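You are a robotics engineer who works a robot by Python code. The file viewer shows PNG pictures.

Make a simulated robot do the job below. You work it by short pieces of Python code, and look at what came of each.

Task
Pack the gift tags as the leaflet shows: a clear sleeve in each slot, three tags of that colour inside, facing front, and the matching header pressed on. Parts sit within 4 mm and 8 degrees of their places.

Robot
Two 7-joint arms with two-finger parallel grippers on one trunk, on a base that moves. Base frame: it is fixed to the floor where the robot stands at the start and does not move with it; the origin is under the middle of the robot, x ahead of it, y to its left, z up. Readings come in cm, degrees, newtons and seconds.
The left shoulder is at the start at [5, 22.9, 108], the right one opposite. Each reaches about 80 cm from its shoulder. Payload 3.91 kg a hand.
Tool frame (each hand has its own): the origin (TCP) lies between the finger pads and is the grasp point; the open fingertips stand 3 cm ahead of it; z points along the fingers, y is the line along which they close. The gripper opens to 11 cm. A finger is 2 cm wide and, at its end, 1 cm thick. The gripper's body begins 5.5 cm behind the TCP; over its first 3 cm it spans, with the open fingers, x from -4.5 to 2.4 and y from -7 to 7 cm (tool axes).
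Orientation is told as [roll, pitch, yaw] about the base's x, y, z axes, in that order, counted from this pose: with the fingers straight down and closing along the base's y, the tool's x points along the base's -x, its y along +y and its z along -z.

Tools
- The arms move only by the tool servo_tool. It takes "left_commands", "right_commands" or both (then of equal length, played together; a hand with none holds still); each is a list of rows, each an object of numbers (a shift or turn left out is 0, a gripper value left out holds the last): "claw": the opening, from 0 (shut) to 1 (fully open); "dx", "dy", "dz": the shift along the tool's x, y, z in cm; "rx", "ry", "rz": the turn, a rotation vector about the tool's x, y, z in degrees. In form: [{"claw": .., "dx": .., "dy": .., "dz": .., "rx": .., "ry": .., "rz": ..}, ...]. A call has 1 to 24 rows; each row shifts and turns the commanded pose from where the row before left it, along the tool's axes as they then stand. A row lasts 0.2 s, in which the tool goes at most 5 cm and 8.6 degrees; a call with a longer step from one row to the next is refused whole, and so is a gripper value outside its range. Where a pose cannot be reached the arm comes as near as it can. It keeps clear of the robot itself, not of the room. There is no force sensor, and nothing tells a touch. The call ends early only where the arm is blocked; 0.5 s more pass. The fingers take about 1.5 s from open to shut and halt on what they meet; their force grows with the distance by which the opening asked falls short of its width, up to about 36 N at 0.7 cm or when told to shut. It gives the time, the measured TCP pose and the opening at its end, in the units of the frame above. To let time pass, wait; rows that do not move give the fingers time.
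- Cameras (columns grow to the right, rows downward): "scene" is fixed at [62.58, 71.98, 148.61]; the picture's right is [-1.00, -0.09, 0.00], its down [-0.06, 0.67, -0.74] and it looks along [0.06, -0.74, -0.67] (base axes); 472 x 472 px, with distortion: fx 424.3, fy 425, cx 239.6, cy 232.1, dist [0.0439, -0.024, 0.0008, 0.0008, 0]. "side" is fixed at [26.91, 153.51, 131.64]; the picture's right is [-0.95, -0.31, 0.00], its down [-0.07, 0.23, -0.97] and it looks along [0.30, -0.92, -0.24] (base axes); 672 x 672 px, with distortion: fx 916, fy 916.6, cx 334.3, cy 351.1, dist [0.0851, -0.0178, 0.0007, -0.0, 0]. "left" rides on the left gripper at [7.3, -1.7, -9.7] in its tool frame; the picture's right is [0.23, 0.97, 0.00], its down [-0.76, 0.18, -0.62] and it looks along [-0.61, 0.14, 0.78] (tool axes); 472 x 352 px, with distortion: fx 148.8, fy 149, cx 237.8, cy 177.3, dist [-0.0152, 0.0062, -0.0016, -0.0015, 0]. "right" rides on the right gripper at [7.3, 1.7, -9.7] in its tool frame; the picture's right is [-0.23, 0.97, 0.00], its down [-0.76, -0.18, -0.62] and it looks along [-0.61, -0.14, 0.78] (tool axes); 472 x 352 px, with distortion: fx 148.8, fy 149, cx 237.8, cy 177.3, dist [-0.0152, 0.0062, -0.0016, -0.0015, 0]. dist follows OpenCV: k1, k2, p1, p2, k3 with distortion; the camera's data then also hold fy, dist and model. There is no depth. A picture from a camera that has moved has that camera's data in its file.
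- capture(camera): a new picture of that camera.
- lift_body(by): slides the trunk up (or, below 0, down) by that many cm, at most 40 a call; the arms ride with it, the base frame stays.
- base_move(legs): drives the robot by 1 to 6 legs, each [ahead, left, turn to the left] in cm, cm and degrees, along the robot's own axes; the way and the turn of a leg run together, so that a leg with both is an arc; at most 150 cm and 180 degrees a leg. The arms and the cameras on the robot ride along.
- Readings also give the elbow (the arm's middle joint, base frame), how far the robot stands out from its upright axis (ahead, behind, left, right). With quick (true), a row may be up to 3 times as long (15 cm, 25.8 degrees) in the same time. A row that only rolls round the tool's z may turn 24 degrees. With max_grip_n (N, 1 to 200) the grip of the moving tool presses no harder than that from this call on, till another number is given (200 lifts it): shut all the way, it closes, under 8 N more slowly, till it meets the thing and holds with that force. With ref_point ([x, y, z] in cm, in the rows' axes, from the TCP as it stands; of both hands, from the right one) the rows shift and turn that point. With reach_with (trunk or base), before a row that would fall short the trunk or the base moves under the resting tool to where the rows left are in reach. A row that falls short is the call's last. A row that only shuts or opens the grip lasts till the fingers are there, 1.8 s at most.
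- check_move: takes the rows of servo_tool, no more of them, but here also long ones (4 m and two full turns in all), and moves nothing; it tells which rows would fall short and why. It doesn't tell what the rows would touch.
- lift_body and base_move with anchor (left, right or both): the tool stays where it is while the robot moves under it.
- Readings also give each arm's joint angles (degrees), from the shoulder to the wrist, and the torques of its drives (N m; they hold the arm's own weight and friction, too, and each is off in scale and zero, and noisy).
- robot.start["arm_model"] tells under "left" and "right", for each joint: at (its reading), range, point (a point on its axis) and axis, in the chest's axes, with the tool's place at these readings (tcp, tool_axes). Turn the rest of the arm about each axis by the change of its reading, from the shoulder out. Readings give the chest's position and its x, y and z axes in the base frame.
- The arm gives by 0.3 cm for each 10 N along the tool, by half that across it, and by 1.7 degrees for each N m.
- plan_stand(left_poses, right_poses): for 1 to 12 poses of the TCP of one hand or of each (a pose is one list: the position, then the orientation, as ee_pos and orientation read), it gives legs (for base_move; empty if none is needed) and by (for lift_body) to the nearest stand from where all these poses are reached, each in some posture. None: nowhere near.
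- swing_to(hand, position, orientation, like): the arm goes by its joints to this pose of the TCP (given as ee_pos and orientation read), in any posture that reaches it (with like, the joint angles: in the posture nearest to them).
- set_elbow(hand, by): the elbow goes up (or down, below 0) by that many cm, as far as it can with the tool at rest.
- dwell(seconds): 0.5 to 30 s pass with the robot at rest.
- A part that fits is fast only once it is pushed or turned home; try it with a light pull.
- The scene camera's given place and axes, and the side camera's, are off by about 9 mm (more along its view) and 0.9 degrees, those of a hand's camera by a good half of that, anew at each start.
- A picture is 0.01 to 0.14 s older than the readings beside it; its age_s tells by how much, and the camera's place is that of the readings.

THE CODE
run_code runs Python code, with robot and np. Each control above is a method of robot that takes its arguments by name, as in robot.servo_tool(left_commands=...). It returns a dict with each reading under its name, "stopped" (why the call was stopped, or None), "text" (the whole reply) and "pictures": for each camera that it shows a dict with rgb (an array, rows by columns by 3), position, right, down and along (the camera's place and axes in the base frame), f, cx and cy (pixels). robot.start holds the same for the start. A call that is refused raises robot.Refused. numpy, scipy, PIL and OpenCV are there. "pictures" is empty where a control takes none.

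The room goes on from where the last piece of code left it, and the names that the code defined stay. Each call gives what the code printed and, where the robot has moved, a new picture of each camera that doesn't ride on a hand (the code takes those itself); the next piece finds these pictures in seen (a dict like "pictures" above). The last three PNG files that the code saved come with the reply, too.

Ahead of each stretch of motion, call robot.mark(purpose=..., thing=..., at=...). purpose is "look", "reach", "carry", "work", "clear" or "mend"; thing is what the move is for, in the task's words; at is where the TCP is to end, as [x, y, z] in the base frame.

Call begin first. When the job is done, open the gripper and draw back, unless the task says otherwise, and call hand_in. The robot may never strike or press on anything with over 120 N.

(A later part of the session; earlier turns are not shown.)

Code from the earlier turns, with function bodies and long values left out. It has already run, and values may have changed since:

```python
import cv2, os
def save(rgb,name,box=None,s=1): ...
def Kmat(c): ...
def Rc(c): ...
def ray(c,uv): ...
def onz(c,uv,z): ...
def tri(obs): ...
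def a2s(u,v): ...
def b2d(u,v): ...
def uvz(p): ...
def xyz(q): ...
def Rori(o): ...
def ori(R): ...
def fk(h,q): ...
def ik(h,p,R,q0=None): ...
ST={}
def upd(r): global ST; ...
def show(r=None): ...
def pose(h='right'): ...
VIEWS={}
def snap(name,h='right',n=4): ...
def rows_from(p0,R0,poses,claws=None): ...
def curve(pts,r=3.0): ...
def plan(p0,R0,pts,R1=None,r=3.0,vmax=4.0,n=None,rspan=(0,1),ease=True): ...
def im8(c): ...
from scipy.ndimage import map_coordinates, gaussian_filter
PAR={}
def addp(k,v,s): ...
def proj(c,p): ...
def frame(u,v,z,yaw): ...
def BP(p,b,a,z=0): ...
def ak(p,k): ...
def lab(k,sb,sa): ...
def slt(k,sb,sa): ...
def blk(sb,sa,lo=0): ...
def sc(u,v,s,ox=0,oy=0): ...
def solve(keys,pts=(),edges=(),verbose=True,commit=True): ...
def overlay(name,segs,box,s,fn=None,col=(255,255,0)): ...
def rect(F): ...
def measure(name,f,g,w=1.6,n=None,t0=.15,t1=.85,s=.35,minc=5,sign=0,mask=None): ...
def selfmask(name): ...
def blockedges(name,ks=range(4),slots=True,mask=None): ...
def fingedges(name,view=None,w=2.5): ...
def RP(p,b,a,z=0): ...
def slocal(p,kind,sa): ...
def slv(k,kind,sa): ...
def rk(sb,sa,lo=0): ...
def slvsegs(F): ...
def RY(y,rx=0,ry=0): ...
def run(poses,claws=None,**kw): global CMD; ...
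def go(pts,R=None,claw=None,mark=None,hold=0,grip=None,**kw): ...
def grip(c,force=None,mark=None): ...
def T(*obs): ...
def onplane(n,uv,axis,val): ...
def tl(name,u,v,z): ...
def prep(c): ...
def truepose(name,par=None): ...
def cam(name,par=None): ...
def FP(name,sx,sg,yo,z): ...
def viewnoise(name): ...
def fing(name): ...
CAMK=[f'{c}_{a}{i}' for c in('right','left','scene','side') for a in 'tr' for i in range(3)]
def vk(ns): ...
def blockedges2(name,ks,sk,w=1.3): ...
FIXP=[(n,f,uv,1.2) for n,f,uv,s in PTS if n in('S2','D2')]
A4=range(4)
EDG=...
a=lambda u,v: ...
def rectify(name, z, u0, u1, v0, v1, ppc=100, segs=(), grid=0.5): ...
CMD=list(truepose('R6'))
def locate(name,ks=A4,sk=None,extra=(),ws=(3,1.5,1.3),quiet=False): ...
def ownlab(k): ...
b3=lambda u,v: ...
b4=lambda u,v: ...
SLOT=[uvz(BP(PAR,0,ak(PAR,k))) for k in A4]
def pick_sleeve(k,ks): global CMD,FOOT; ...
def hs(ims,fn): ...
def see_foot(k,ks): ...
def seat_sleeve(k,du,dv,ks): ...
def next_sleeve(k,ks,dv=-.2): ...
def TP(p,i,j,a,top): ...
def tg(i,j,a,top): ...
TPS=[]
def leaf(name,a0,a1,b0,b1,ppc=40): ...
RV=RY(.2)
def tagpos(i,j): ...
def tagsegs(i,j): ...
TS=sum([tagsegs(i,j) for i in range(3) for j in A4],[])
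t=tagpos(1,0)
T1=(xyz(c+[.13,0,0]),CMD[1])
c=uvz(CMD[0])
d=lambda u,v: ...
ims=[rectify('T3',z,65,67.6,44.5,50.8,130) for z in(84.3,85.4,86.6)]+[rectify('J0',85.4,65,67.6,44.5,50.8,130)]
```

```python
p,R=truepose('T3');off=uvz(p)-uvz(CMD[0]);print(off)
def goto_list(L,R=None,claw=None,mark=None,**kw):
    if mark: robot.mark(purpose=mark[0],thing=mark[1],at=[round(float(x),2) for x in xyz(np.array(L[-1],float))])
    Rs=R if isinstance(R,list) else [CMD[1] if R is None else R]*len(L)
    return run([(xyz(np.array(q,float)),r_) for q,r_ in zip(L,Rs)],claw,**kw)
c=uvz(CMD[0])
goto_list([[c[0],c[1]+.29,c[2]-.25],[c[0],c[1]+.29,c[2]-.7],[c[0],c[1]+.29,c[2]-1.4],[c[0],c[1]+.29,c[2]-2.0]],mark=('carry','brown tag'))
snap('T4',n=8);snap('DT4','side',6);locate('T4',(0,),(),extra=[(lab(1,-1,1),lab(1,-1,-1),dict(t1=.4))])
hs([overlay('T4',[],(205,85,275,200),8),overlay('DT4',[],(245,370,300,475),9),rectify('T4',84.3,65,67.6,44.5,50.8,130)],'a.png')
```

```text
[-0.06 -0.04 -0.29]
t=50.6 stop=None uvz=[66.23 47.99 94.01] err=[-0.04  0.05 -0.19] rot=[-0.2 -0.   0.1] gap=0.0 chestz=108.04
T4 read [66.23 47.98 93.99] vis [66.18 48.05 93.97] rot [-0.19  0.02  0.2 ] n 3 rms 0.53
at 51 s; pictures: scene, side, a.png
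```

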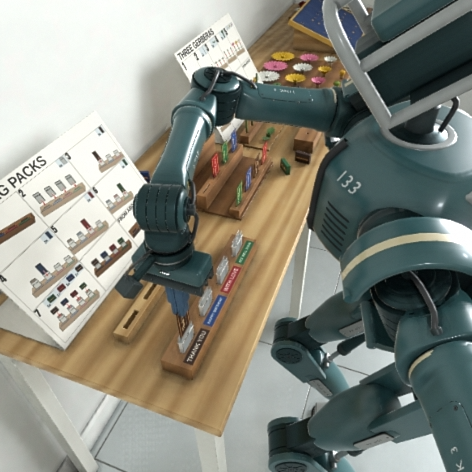

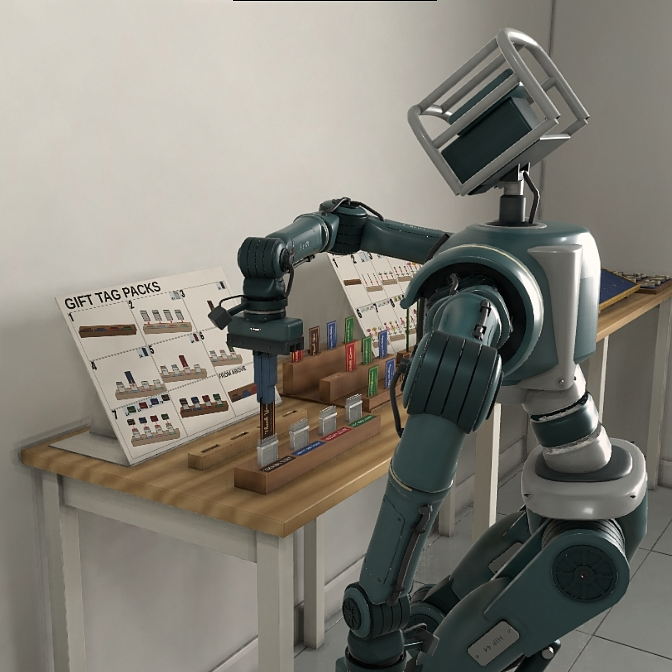

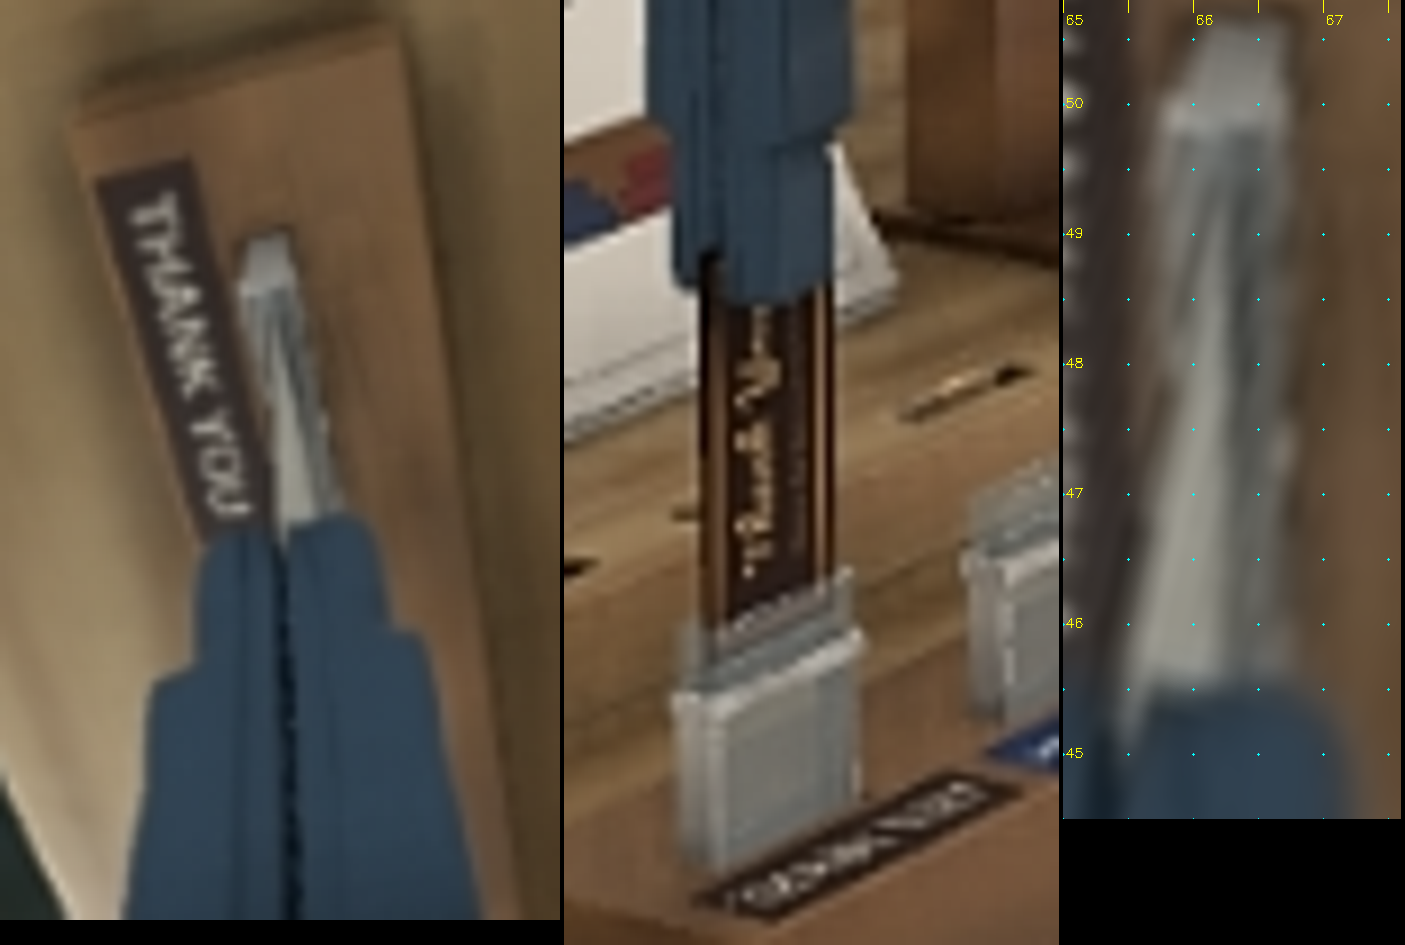

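```python
c=uvz(CMD[0])
go([[c[0]+.18,c[1]-.03,89.2]],mark=('carry','brown tag'),n=4)
grip(.13,mark=('clear','brown tag'))
snap('T5',n=6);snap('DT5','side',6)
hs([overlay('T5',[],(205,85,275,200),8),overlay('DT5',[],(245,390,300,475),10)],'a.png')
def tagpos(i,j):
    b=uvz(TP(PAR,i,j,0,0));return np.array([b[0]+.13,b[1],b[2]+PAR['tH']])
def reach_tag(i,j,name,n):
    t=tagpos(i,j);c=uvz(CMD[0]);print('tag',t)
    zc={0:93.2,1:94.5,2:97}[i]
    go([[c[0],c[1],max(93.2,c[2]+2.8)],[t[0],t[1]-.1,zc],[t[0],t[1]-.1,t[2]+1.85]],RV,claw=.18,mark=('reach',name),r=[2.0,2.6],vmax=4.4,hold=1)
    snap(n,n=6);viewnoise(n);return overlay(n,TS,(140,90,360,200),6)
hs([reach_tag(0,2,'brown tag','T6')],'b.png')
snap('DS','side',12);snap('SS','scene',12);hs([overlay('DS',[],(245,410,300,475),12),overlay('SS',[],(165,305,210,365),13)],'c.png')
```

```text
t=51.7 stop=None uvz=[66.54 48.09 88.94] err=[ 0.09  0.18 -0.26] rot=[-0.2 -0.   0.1] gap=0.0 chestz=108.04
t=52.3 stop=None uvz=[66.54 48.08 88.94] err=[ 0.09  0.17 -0.26] rot=[-0.2 -0.   0.1] gap=1.44 chestz=108.04
tag [72.35 -8.35 86.46]
t=56.5 stop=None uvz=[72.36 -8.5  88.37] err=[ 0.02 -0.06  0.06] rot=[-0.2  0.1  0.1] gap=1.98 chestz=107.85
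at 57 s; pictures: scene, side, a.png, b.png, c.png
```

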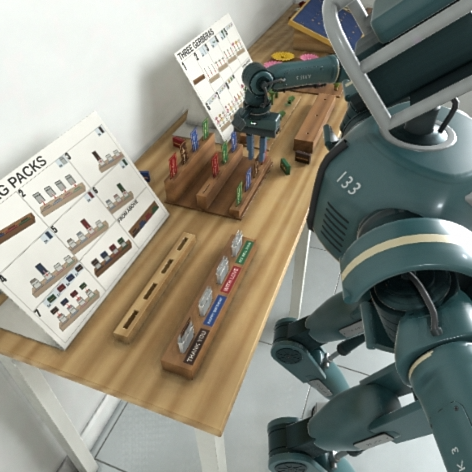

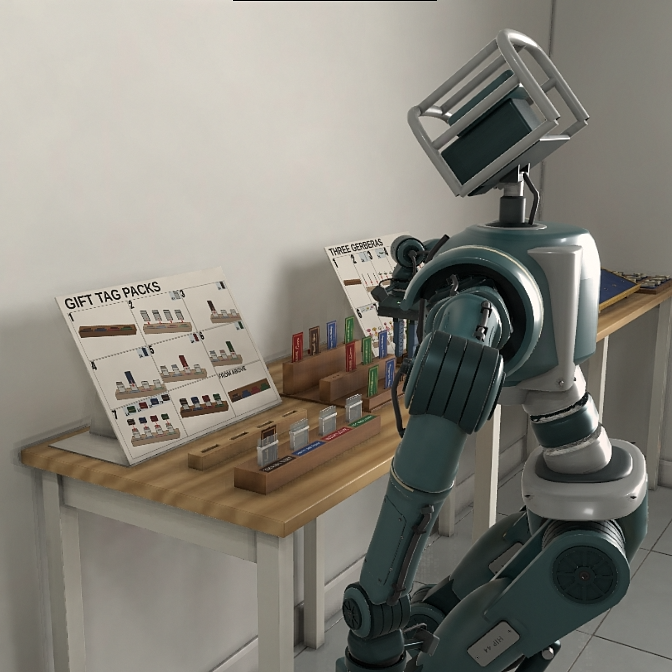

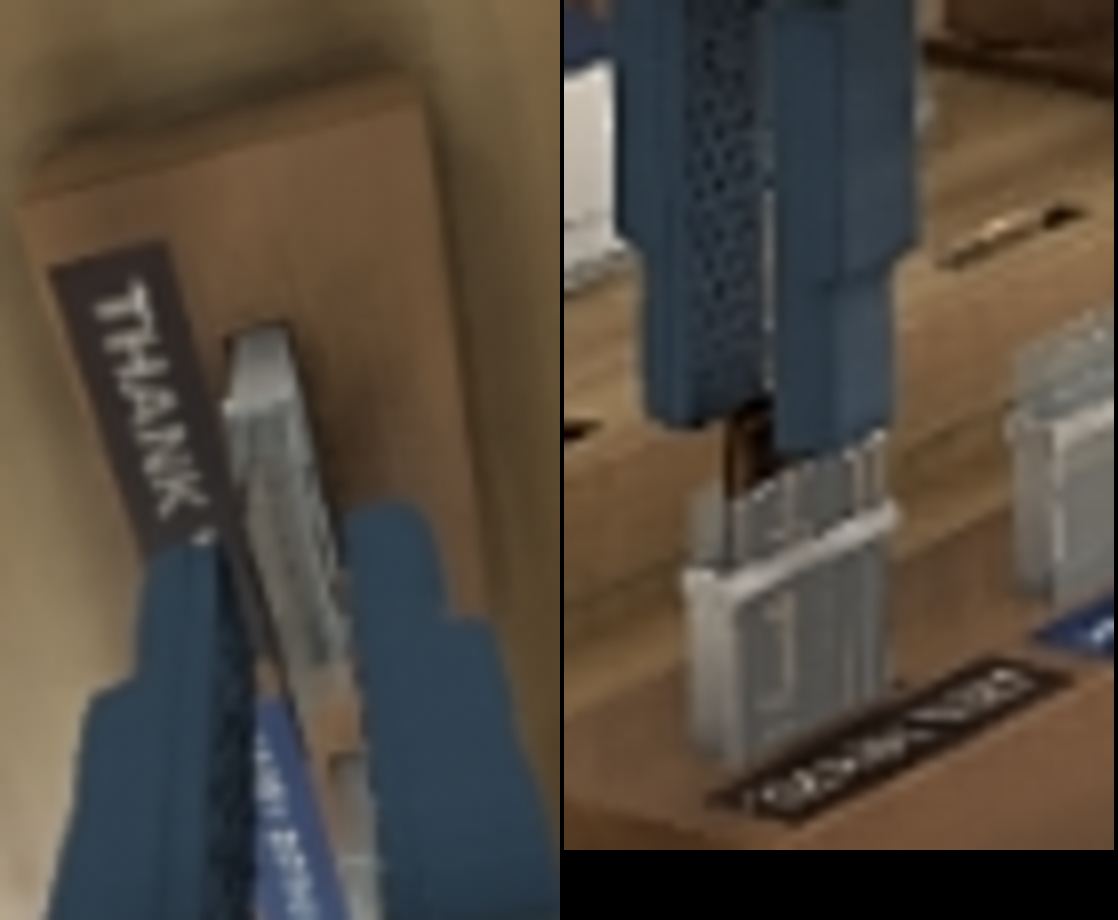

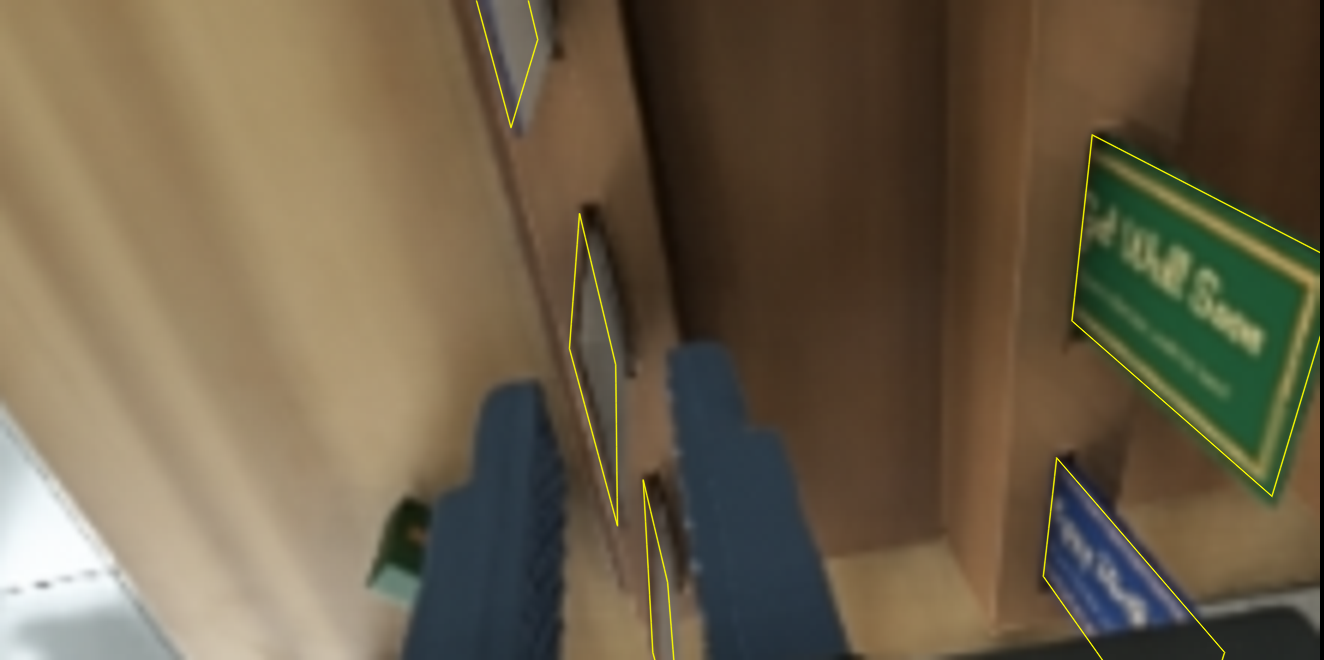

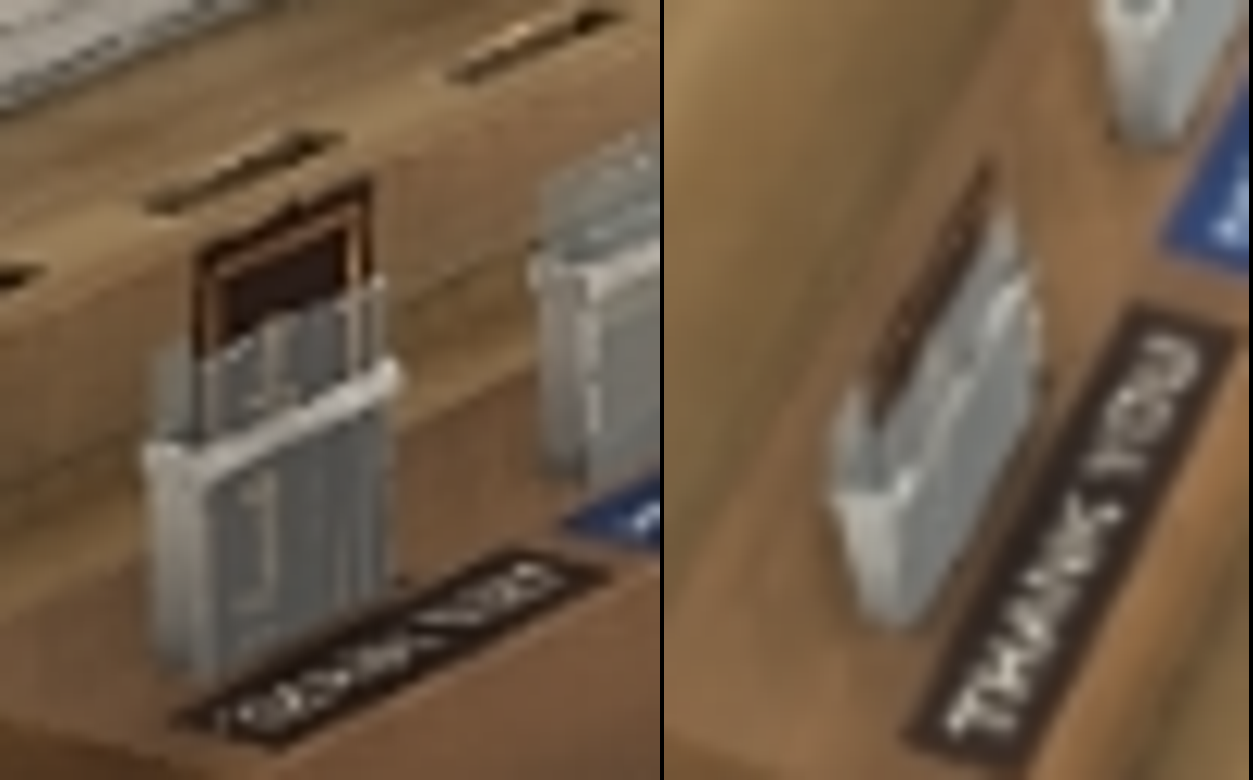

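```python
import time;t0=time.time()
HV=['R2','R3','R4','R10','F1','F0','R5','R6','H2','H1']
EH=[e for e in EDG if e[0] in('R1','R2','R3','R4','R5','R6','L1','S2')]+sum([VIEWS[n]['E'] for n in('R10','F1','F0','H2','H1')],[])
ED=[e for f,g in [(lab(k,1,1),lab(k,1,-1)) for k in A4]+[(lab(k,-1,1),lab(k,-1,-1)) for k in A4]+[(lab(k,-1,s),lab(k,1,s)) for k in A4 for s in(-1,1)]+[(blk(-1,1),blk(-1,1,1)),(blk(1,1),blk(1,1,1)),(blk(-1,-1),blk(-1,-1,1)),(blk(-1,1),blk(1,1))]+sum([rect(lambda a,b:slt(k,a,b))[::2] for k in A4],[]) for e in [measure('D2',f,g,w=1.3,s=.3)] if e]
def sidefing(h,d):
    L=[(FP(h,1,1,1,.3),FP(h,1,1,1,2)),(FP(h,-1,-1,1,.3),FP(h,-1,-1,1,2)),(FP(h,1,-1,1,0),FP(h,-1,-1,1,0))]
    return [e for f,g in L for e in [measure(d,f,g,w=1.6,s=.35)] if e]
EF=sum([sidefing(h,d) for h,d in(('R5','D5'),('R6','D6'),('R10','D10'),('T3','DT3'),('T4','DT4'),('R2','D2'))],[])
SK=[k for k in CAMK if k.startswith('side')]
out=solve(SK,TPS[:46]+[p for p in FIXP if p[0]=='D2'],ED+EF)
print([(e[0],round(float(o.mean()*e[5]),2)) for o,e in zip(out[-len(EF):],EF)]);print([round(float(o.mean()*e[5]),2) for o,e in zip(out[-len(EF)-len(ED):-len(EF)],ED)])
def tagface(h,d,ppc=40,x0=-3,x1=3,z0=1.5,z1=10.5,y=-.075):
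    p,R=truepose(h);xx,zz=np.meshgrid(np.arange(x1,x0,-1/ppc),np.arange(z0,z1,1/ppc));W=p+np.stack([xx,np.full_like(xx,y),zz],-1)@R.T
    q=proj(cam(d),W.reshape(-1,3)).reshape(*xx.shape,2).astype(np.float32);return cv2.remap(VIEWS[d]['img'],q[...,0],q[...,1],cv2.INTER_CUBIC),xx[0],zz[:,0]
def u8(a): return np.clip(a,0,255).astype(np.uint8)
def tagmeas(h,d,za=4.2,zb=8.0):
    im,xs,zs=tagface(h,d);Y=im@[.3,.59,.11];pr=Y[(zs>za)&(zs<zb)].mean(0);rid=gaussian_filter(pr,3)-gaussian_filter(pr,10)
    cs=np.arange(-.8,.8,.01);f=lambda x:np.interp(x,xs[::-1],rid[::-1]);best=max(((np.minimum(f(c+w),f(c-w))+.5*(f(c+w)+f(c-w)),c,w) for c in cs for w in np.arange(1.3,1.6,.02)))
    hx=best[1];pz=Y[:,np.abs(xs-hx)<1.2].mean(1);rz=gaussian_filter(pz,2)-gaussian_filter(pz,8);m=(zs>8.65)&(zs<9.45);zb_=zs[m][np.argmax(rz[m])]
    im=u8(im);
    for x in(hx-best[2],hx+best[2]): im[:30,int((3-x)*40)]=(0,255,255)
    im[int((zb_-1.5)*40),:40]=(0,255,255)
    return hx,best[2],zb_,im
ims=[]
for h,d in(('T3','DT3'),('T4','DT4')):
    r_=tagmeas(h,d,4.2,8.0 if h=='T3' else 7.5);print(r_[:3]);ims.append(cv2.resize(r_[3],None,fx=2,fy=2))
hs(ims,'a.png');print(time.time()-t0)
```

```text
side_t0=-0.31±0.11 side_t1=0.07±0.13 side_t2=-0.88±0.18 side_r0=-0.10±0.04 side_r1=-0.92±0.04 side_r2=-0.02±0.07 rms 0.76
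[('D5', 0.71), ('D5', -0.62), ('D6', 0.74), ('D6', -0.22), ('D10', 0.17), ('D10', 0.33), ('D10', -0.14), ('DT3', 0.12), ('DT3', -0.06), ('DT3', -0.05), ('DT4', 0.37), ('DT4', -0.16), ('DT4', 0.11), ('D2', 0.04), ('D2', -0.31), ('D2', 0.11)]
[-0.07, -0.09, 0.3, -0.35, -0.12, -0.17, -0.16, -0.23, -0.37, 0.14, 0.56, 0.11, -0.58, -0.13, -0.4, 0.26, 0.22, 0.49, 0.0, -0.06, 0.81, -0.01, 0.77, 0.08, 0.76, 0.23, 0.57]
(np.float64(-0.37999999999999967), np.float64(1.5400000000000003), np.float64(9.074999999999973))
(np.float64(-0.3099999999999996), np.float64(1.4400000000000002), np.float64(8.899999999999974))
2.1676628589630127
at 57 s; pictures: a.png
```

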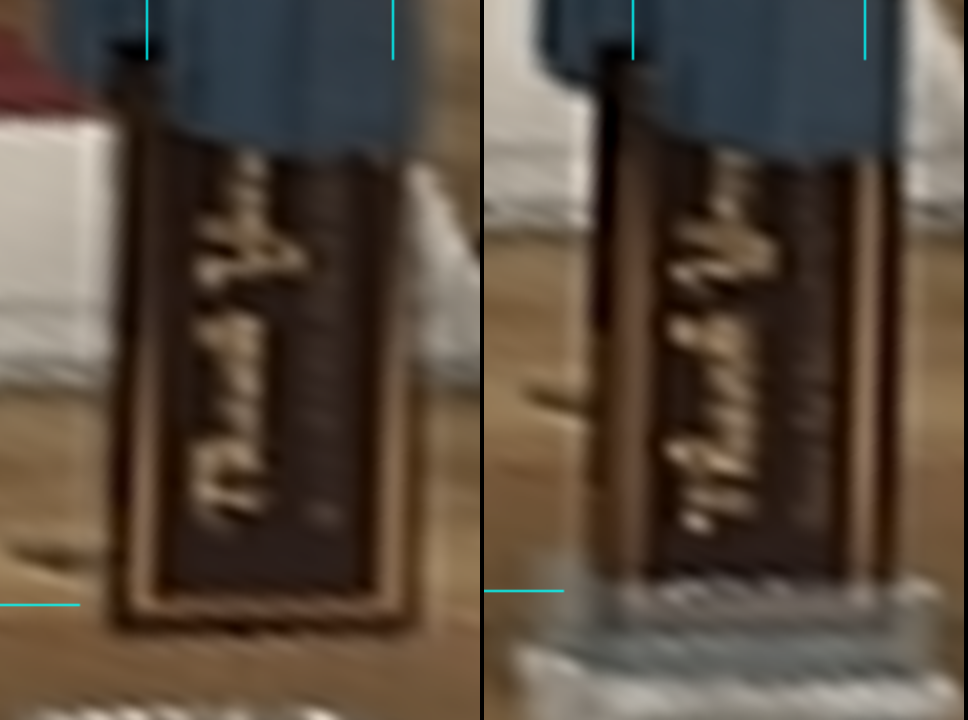

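```python
HZ=9.4
def carry_tag(i,j,k,name,n,first):
    t=tagpos(i,j);c=uvz(CMD[0]);grip(0,14,mark=('reach',name))
    snap(n+'g',n=2);viewnoise(n+'g');p=uvz(truepose(n+'g')[0]);hx=t[1]-.14-p[1];hz=p[2]-t[2]+7.5
    print('rack hx',round(hx,2),'hz',round(hz,2))
    zc=max(98.2,t[2]+10.8);s=SLOT[k];u=s[0] if first else s[0]-.95;v=s[1]-hx
    go([[c[0],c[1],zc],[u,v,98.0],[u,v,86.3+hz]],RV,mark=('carry',name),r=[3.5,1.6],vmax=4.6,hold=1)
    return look_tag(k,n,hz)
def locslot(n,k,quiet=False):
    ex=[(lab(k+1,-1,1),lab(k+1,-1,-1),dict(t1=.4))] if k<3 else []
    return locate(n,tuple(range(max(0,k-1),k+1)),(),extra=ex,quiet=quiet)
def look_tag(k,n,hz):
    global HELD
    snap(n,n=8);snap('D'+n,'side',8);p,R=locslot(n,k)
    hx,w,zb,im=tagmeas(n,'D'+n);b=uvz(p+R@[hx,0,hz]);print('side hx',round(hx,2),'w',round(w,2),'hz',round(zb+.3,2),'| bottom',b,'slot',SLOT[k]);HELD=dict(hx=hx,hz=hz,b=b,n=n)
    q=proj(cam('D'+n),xyz(SLOT[k]))[0].astype(int)
    hs([overlay(n,[],(215,90,275,170),9),rectify(n,b[2],64.6,67.6,SLOT[k][1]-2.6,SLOT[k][1]+2.9,130),overlay('D'+n,[],(q[0]-22,q[1]-75,q[0]+24,q[1]+5),9),cv2.resize(im,None,fx=1.3,fy=1.3)],'a.png')
carry_tag(0,2,0,'brown tag','T7',False)
```

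```text
t=57.7 stop=None uvz=[72.31 -8.38 88.51] err=[-0.04  0.06  0.2 ] rot=[-0.3 -0.   0.1] gap=0.09 chestz=107.85
rack hx -0.07 hz 9.53
t=62.1 stop=None uvz=[65.31 47.9  95.67] err=[ 0.02  0.17 -0.16] rot=[-0.3  0.1  0.1] gap=0.09 chestz=107.9
T7 read [65.32 47.87 95.63] vis [65.27 47.88 95.64] rot [-0.32  0.11  0.29] n 4 rms 0.64
side hx 0.62 w 1.5 hz 9.45 | bottom [65.25 48.44 86.11] slot [66.24 47.66 81.08]
at 62 s; pictures: scene, side, a.png
```

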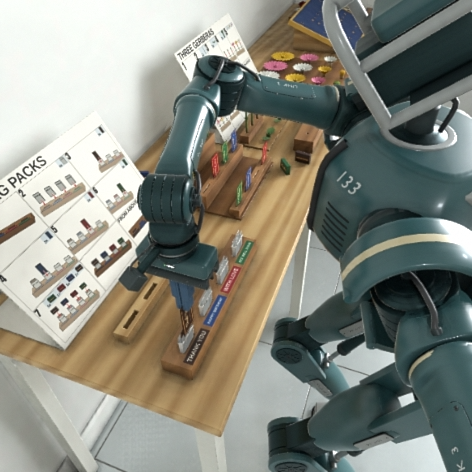

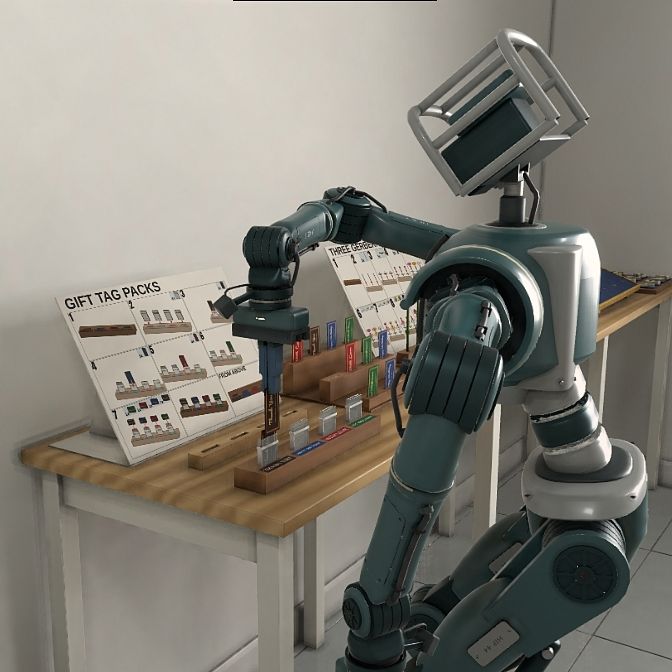

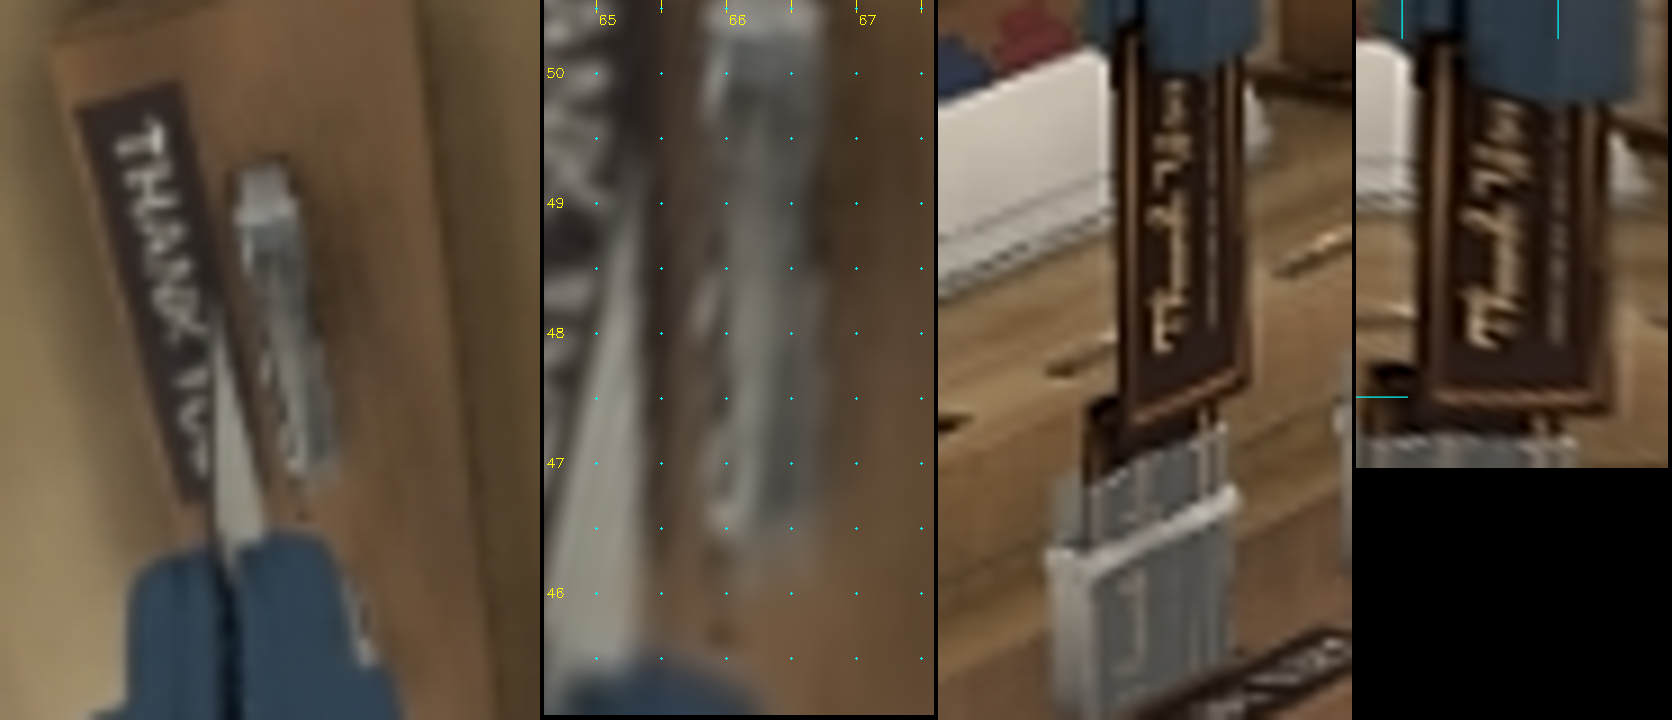

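```python
def tagmeas(h,d,hx0=0,za=5.6,zb=8.6):
    im,xs,zs=tagface(h,d);Y=im@[.3,.59,.11];pr=Y[(zs>za)&(zs<zb)].mean(0);rid=gaussian_filter(pr,3)-gaussian_filter(pr,8)
    cs=hx0+np.arange(-.32,.32,.01);f=lambda x:np.interp(x,xs[::-1],rid[::-1]);best=max(((np.minimum(f(c+w),f(c-w))+.5*(f(c+w)+f(c-w)),c,w) for c in cs for w in np.arange(1.4,1.56,.02)))
    hx=best[1];pz=Y[:,np.abs(xs-hx)<1.2].mean(1);rz=gaussian_filter(pz,2)-gaussian_filter(pz,8);m=(zs>8.65)&(zs<9.55);zb_=zs[m][np.argmax(rz[m])]
    im=u8(im)
    for x in(hx-best[2],hx+best[2]): im[-30:,int((3-x)*40)]=(0,255,255)
    im[int((zb_-1.5)*40),:40]=(0,255,255)
    return hx,best[2],zb_,im
def look_tag(k,n,hz,hx0,new=True):
    global HELD
    if new: snap(n,n=8);snap('D'+n,'side',8)
    p,R=locslot(n,k)
    hx,w,zb,im=tagmeas(n,'D'+n,hx0);b=uvz(p+R@[hx,0,hz]);print('side hx',round(hx,2),'w',round(w,2),'hz',round(zb+.33,2),'| bottom',b,'slot',SLOT[k]);HELD=dict(hx=hx,hx0=hx0,hz=hz,b=b,n=n)
    q=proj(cam('D'+n),xyz(SLOT[k]))[0].astype(int)
    hs([overlay(n,[],(220,95,270,170),8),rectify(n,b[2],64.8,67.4,SLOT[k][1]-2.3,SLOT[k][1]+2.7,120),overlay('D'+n,[],(q[0]-20,q[1]-70,q[0]+22,q[1]+5),8),cv2.resize(im,None,fx=1,fy=1)],'a.png')
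print(tagmeas('T7','DT7',-.07)[:3])
c=uvz(CMD[0])
goto_list([c+[.45,-.05,-.05],c+[.82,-.08,-.15],c+[.87,-.08,-.35]],mark=('carry','brown tag'))
look_tag(0,'T8',9.5,-.07)
```

```text
(np.float64(-0.009999999999999676), np.float64(1.42), np.float64(9.149999999999974))
t=62.9 stop=None uvz=[66.15 47.8  95.28] err=[-0.01  0.15 -0.2 ] rot=[-0.2  0.1  0.1] gap=0.09 chestz=107.9
T8 read [66.13 47.78 95.39] vis [66.13 47.78 95.39] rot [-0.24  0.08  0.24] n 3 rms 0.53
side hx -0.02 w 1.42 hz 9.55 | bottom [66.11 47.72 85.89] slot [66.24 47.66 81.08]
at 63 s; pictures: scene, side, a.png
```

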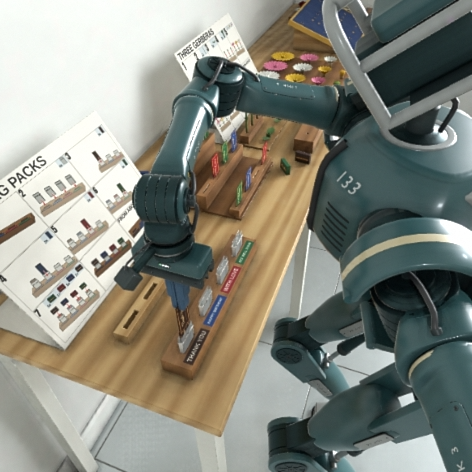

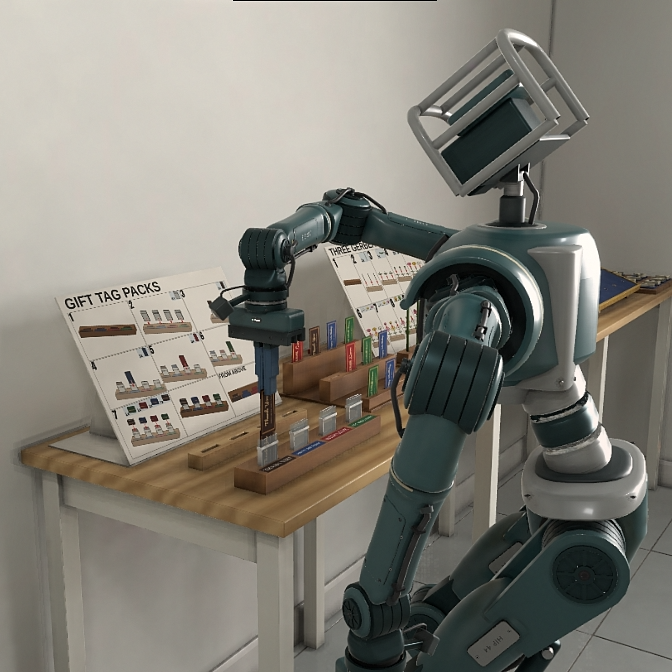

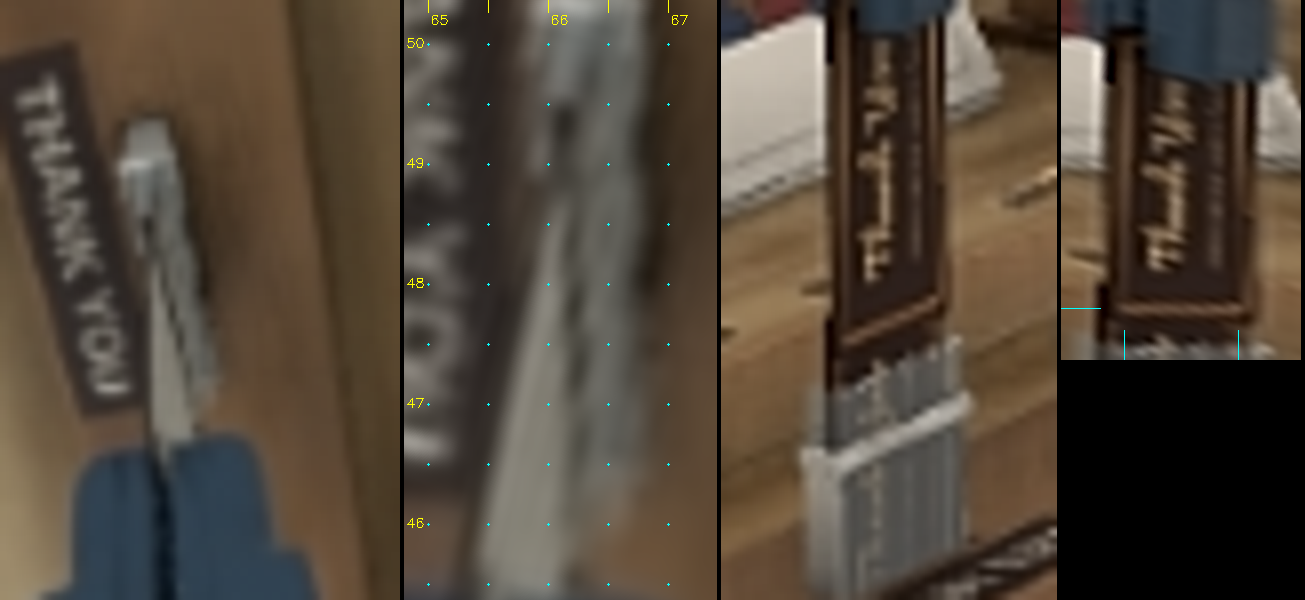

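```python
print(onplane('DS',sc(192,250,12,245,410),0,66.15),onplane('DS',sc(372,178,12,245,410),0,66.0))
c=uvz(CMD[0])
goto_list([c+[.08,-.04,-.2],c+[.09,-.04,-.7],c+[.09,-.04,-1.5]],mark=('carry','brown tag'))
look_tag(0,'T9',9.5,-.07);print(ST['right_joint torques'])
```

```text
[66.15 49.43 86.67] [66.   45.76 86.65]
t=63.9 stop=None uvz=[66.07 47.7  93.71] err=[-0.18  0.09 -0.27] rot=[-0.3  0.1  0.1] gap=0.09 chestz=107.9
T9 read [66.15 47.76 93.78] vis [66.14 47.76 93.77] rot [-0.32  0.07  0.29] n 3 rms 0.56
side hx 0.02 w 1.44 hz 9.0 | bottom [66.13 47.73 84.27] slot [66.24 47.66 81.08]
[12.75, 2.47, 5.47, -1.42, 0.0, -0.12, 0.02]
at 64 s; pictures: scene, side, a.png
```

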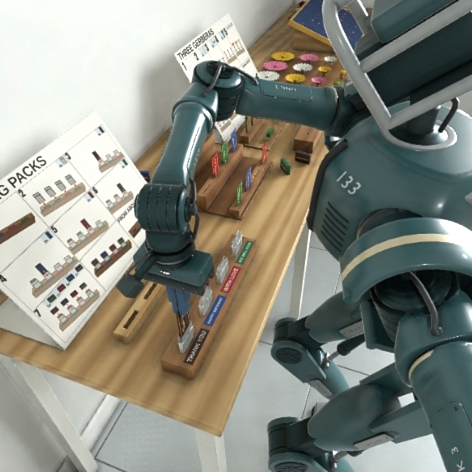

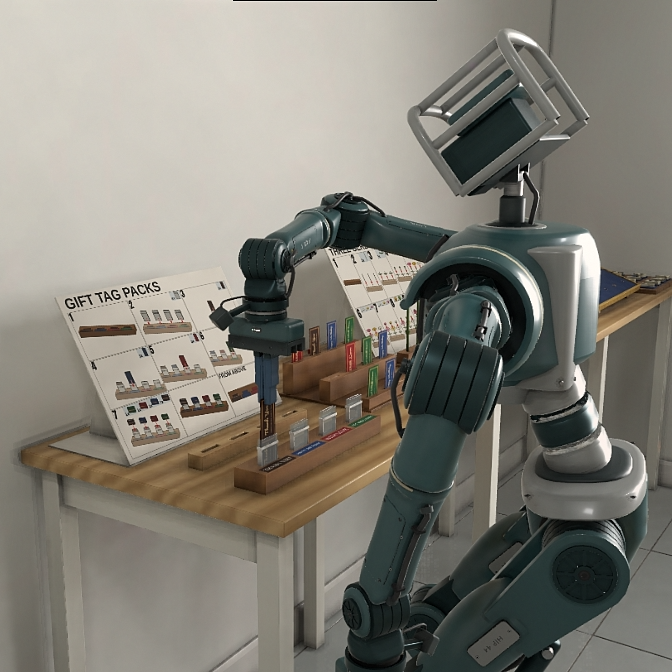

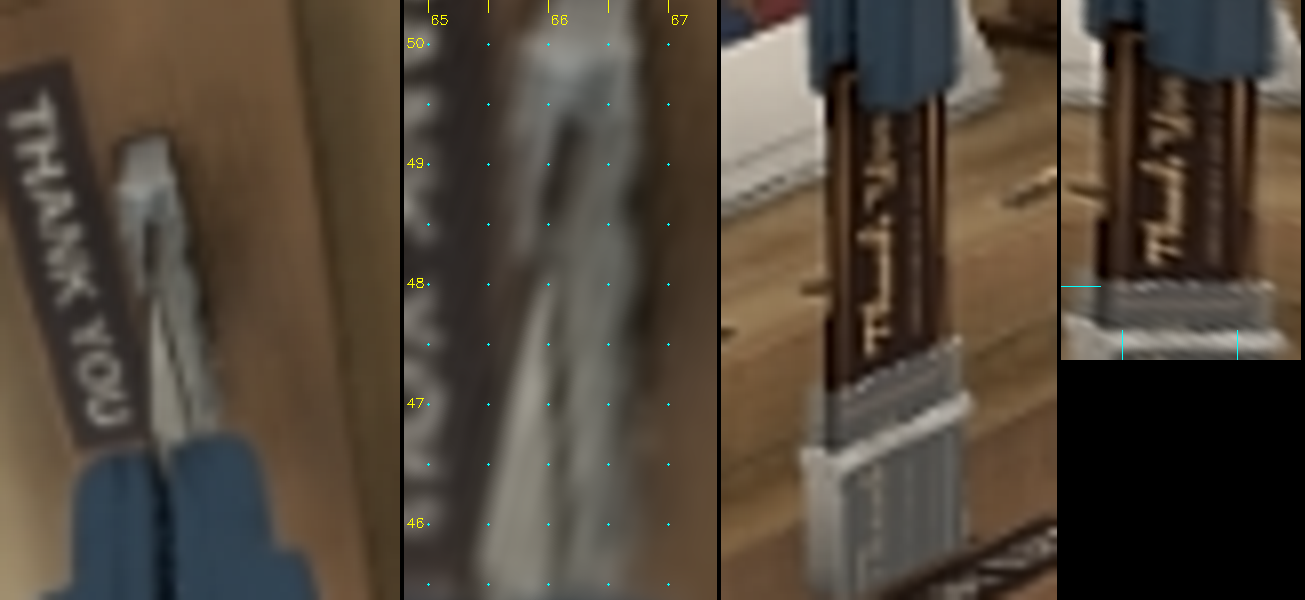

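```python
c=uvz(CMD[0])
go([[c[0]+.08,c[1],90.25]],mark=('carry','brown tag'),n=3)
grip(.13,mark=('clear','brown tag'))
def peek(k,n='pk'):
    snap('DS','side',8);snap('SS','scene',8);snap(n,n=4);q=proj(cam('DS'),xyz(SLOT[k]))[0].astype(int);s=proj(cam('SS'),xyz(SLOT[k]))[0].astype(int)
    return [overlay('DS',[],(q[0]-20,q[1]-50,q[0]+22,q[1]+10),10),overlay('SS',[],(s[0]-20,s[1]-40,s[0]+20,s[1]+15),11)]
ims=peek(0)+[overlay('pk',[],(215,115,275,190),8)];hs(ims,'a.png')
```

```text
t=64.9 stop=None uvz=[66.36 47.61 90.11] err=[ 0.03 -0.   -0.14] rot=[-0.3  0.1  0.1] gap=0.09 chestz=107.9
t=65.5 stop=None uvz=[66.39 47.55 90.13] err=[ 0.06 -0.06 -0.12] rot=[-0.3  0.1  0.1] gap=1.37 chestz=107.9
at 66 s; pictures: scene, side, a.png
```

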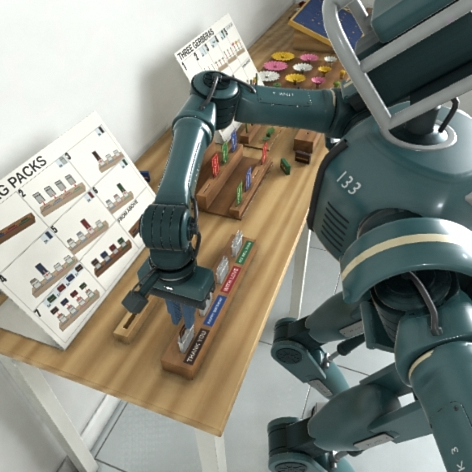

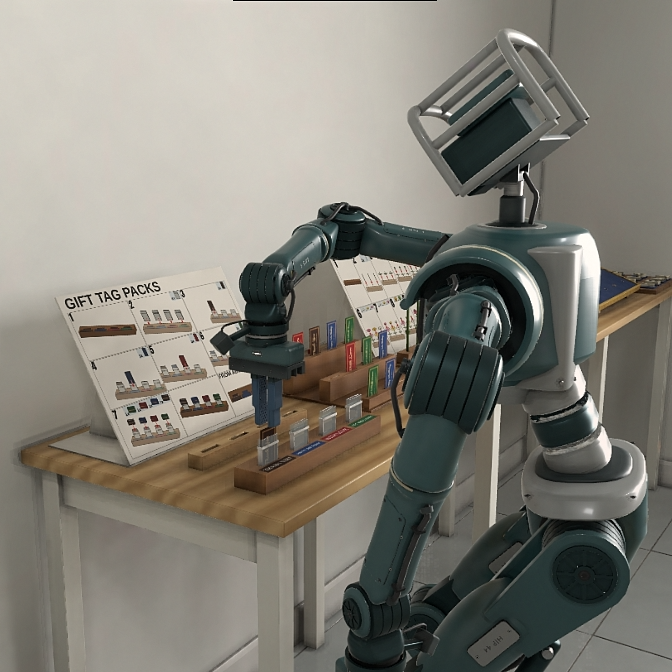

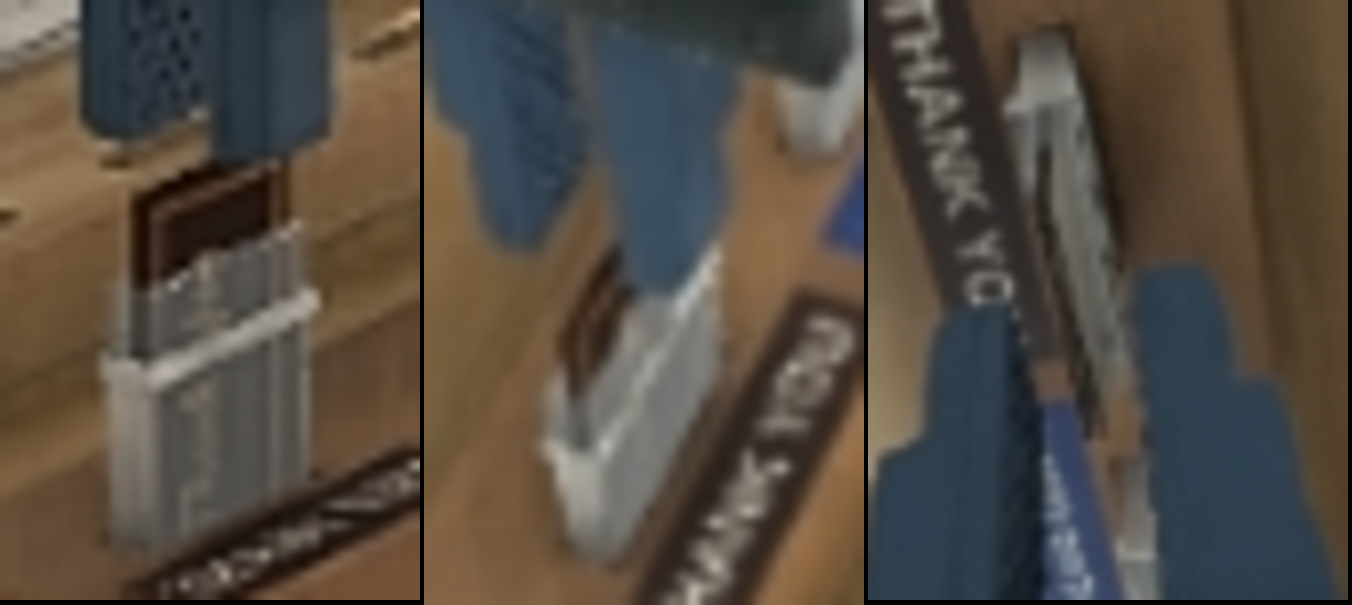

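```python
hs([reach_tag(2,1,'brown tag','T10')],'b.png')
```

```text
tag [90.39 -1.42 90.84]
t=69.7 stop=None uvz=[90.64 -1.43 92.83] err=[0.26 0.09 0.14] rot=[-0.3  0.1  0.1] gap=1.98 chestz=108.22
at 70 s; pictures: scene, side, b.png
```

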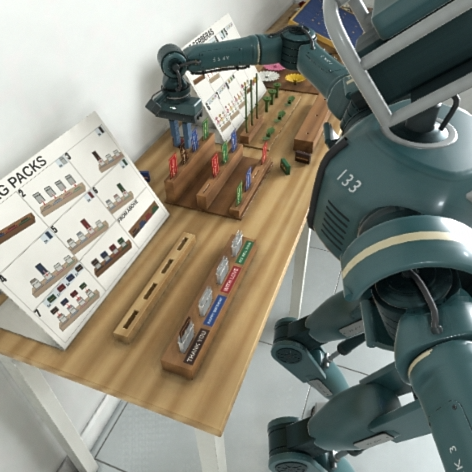

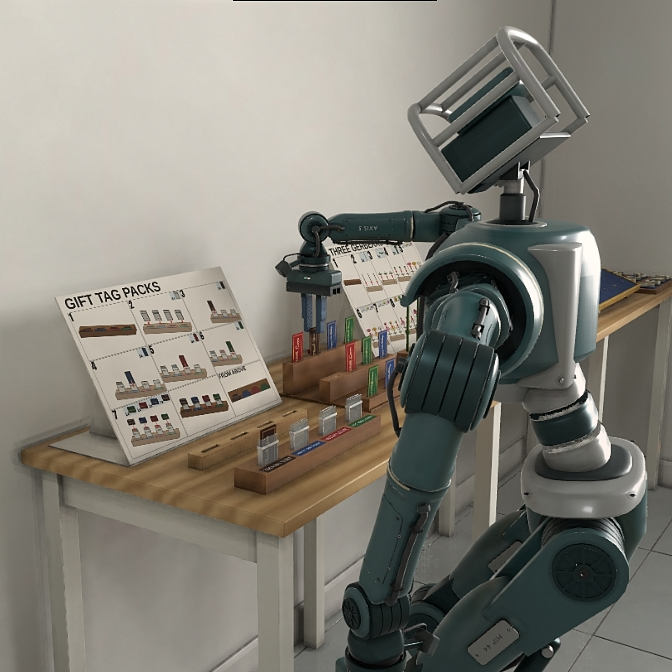

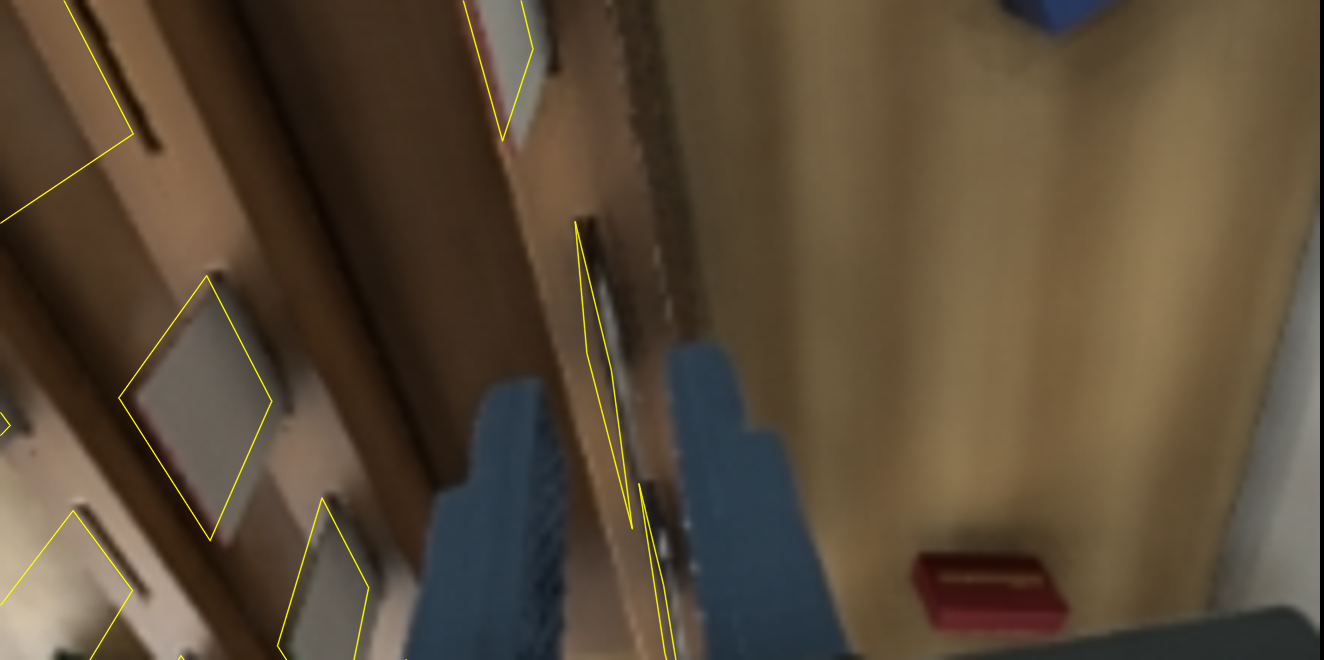

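```python
def carry_tag(i,j,k,name,n,first,seen):
    t=tagpos(i,j);c=uvz(CMD[0]);du=t[0]+.07-uvz(truepose(seen)[0])[0]
    if abs(du)>.12:
        goto_list([c+[du*.8,0,0]]*2,claw=[.1,0],mark=('reach',name),max_grip_n=14);c=uvz(CMD[0])
    else: grip(0,14,mark=('reach',name))
    snap(n+'g',n=2);viewnoise(n+'g');p=uvz(truepose(n+'g')[0]);hx=t[1]-.1-p[1];hz=p[2]-t[2]+7.47
    print('rack hx',round(hx,2),'hz',round(hz,2))
    zc=max(98.2,t[2]+10.8);s=SLOT[k];u=s[0] if first else s[0]-.9;v=s[1]-hx-.03
    go([[c[0],c[1],zc],[u,v,98.0],[u,v,86.2+hz]],RV,mark=('carry',name),r=[3.5,1.6],vmax=4.6,hold=1)
    return look_tag(k,n,hz,hx)
carry_tag(2,1,0,'brown tag','T11',False,'T10')
```

```text
t=70.9 stop=None uvz=[90.64 -1.43 92.82] err=[0.26 0.09 0.13] rot=[-0.3  0.1  0.1] gap=0.1 chestz=108.22
rack hx -0.13 hz 9.45
t=74.9 stop=None uvz=[65.41 47.96 95.46] err=[ 0.07  0.19 -0.19] rot=[-0.4  0.1  0.1] gap=0.09 chestz=107.93
T11 read [65.38 47.93 95.55] vis [65.26 47.86 95.58] rot [-0.48  0.15  0.33] n 4 rms 0.51
side hx -0.29 w 1.52 hz 9.38 | bottom [65.24 47.49 86.14] slot [66.24 47.66 81.08]
at 75 s; pictures: scene, side, a.png
```

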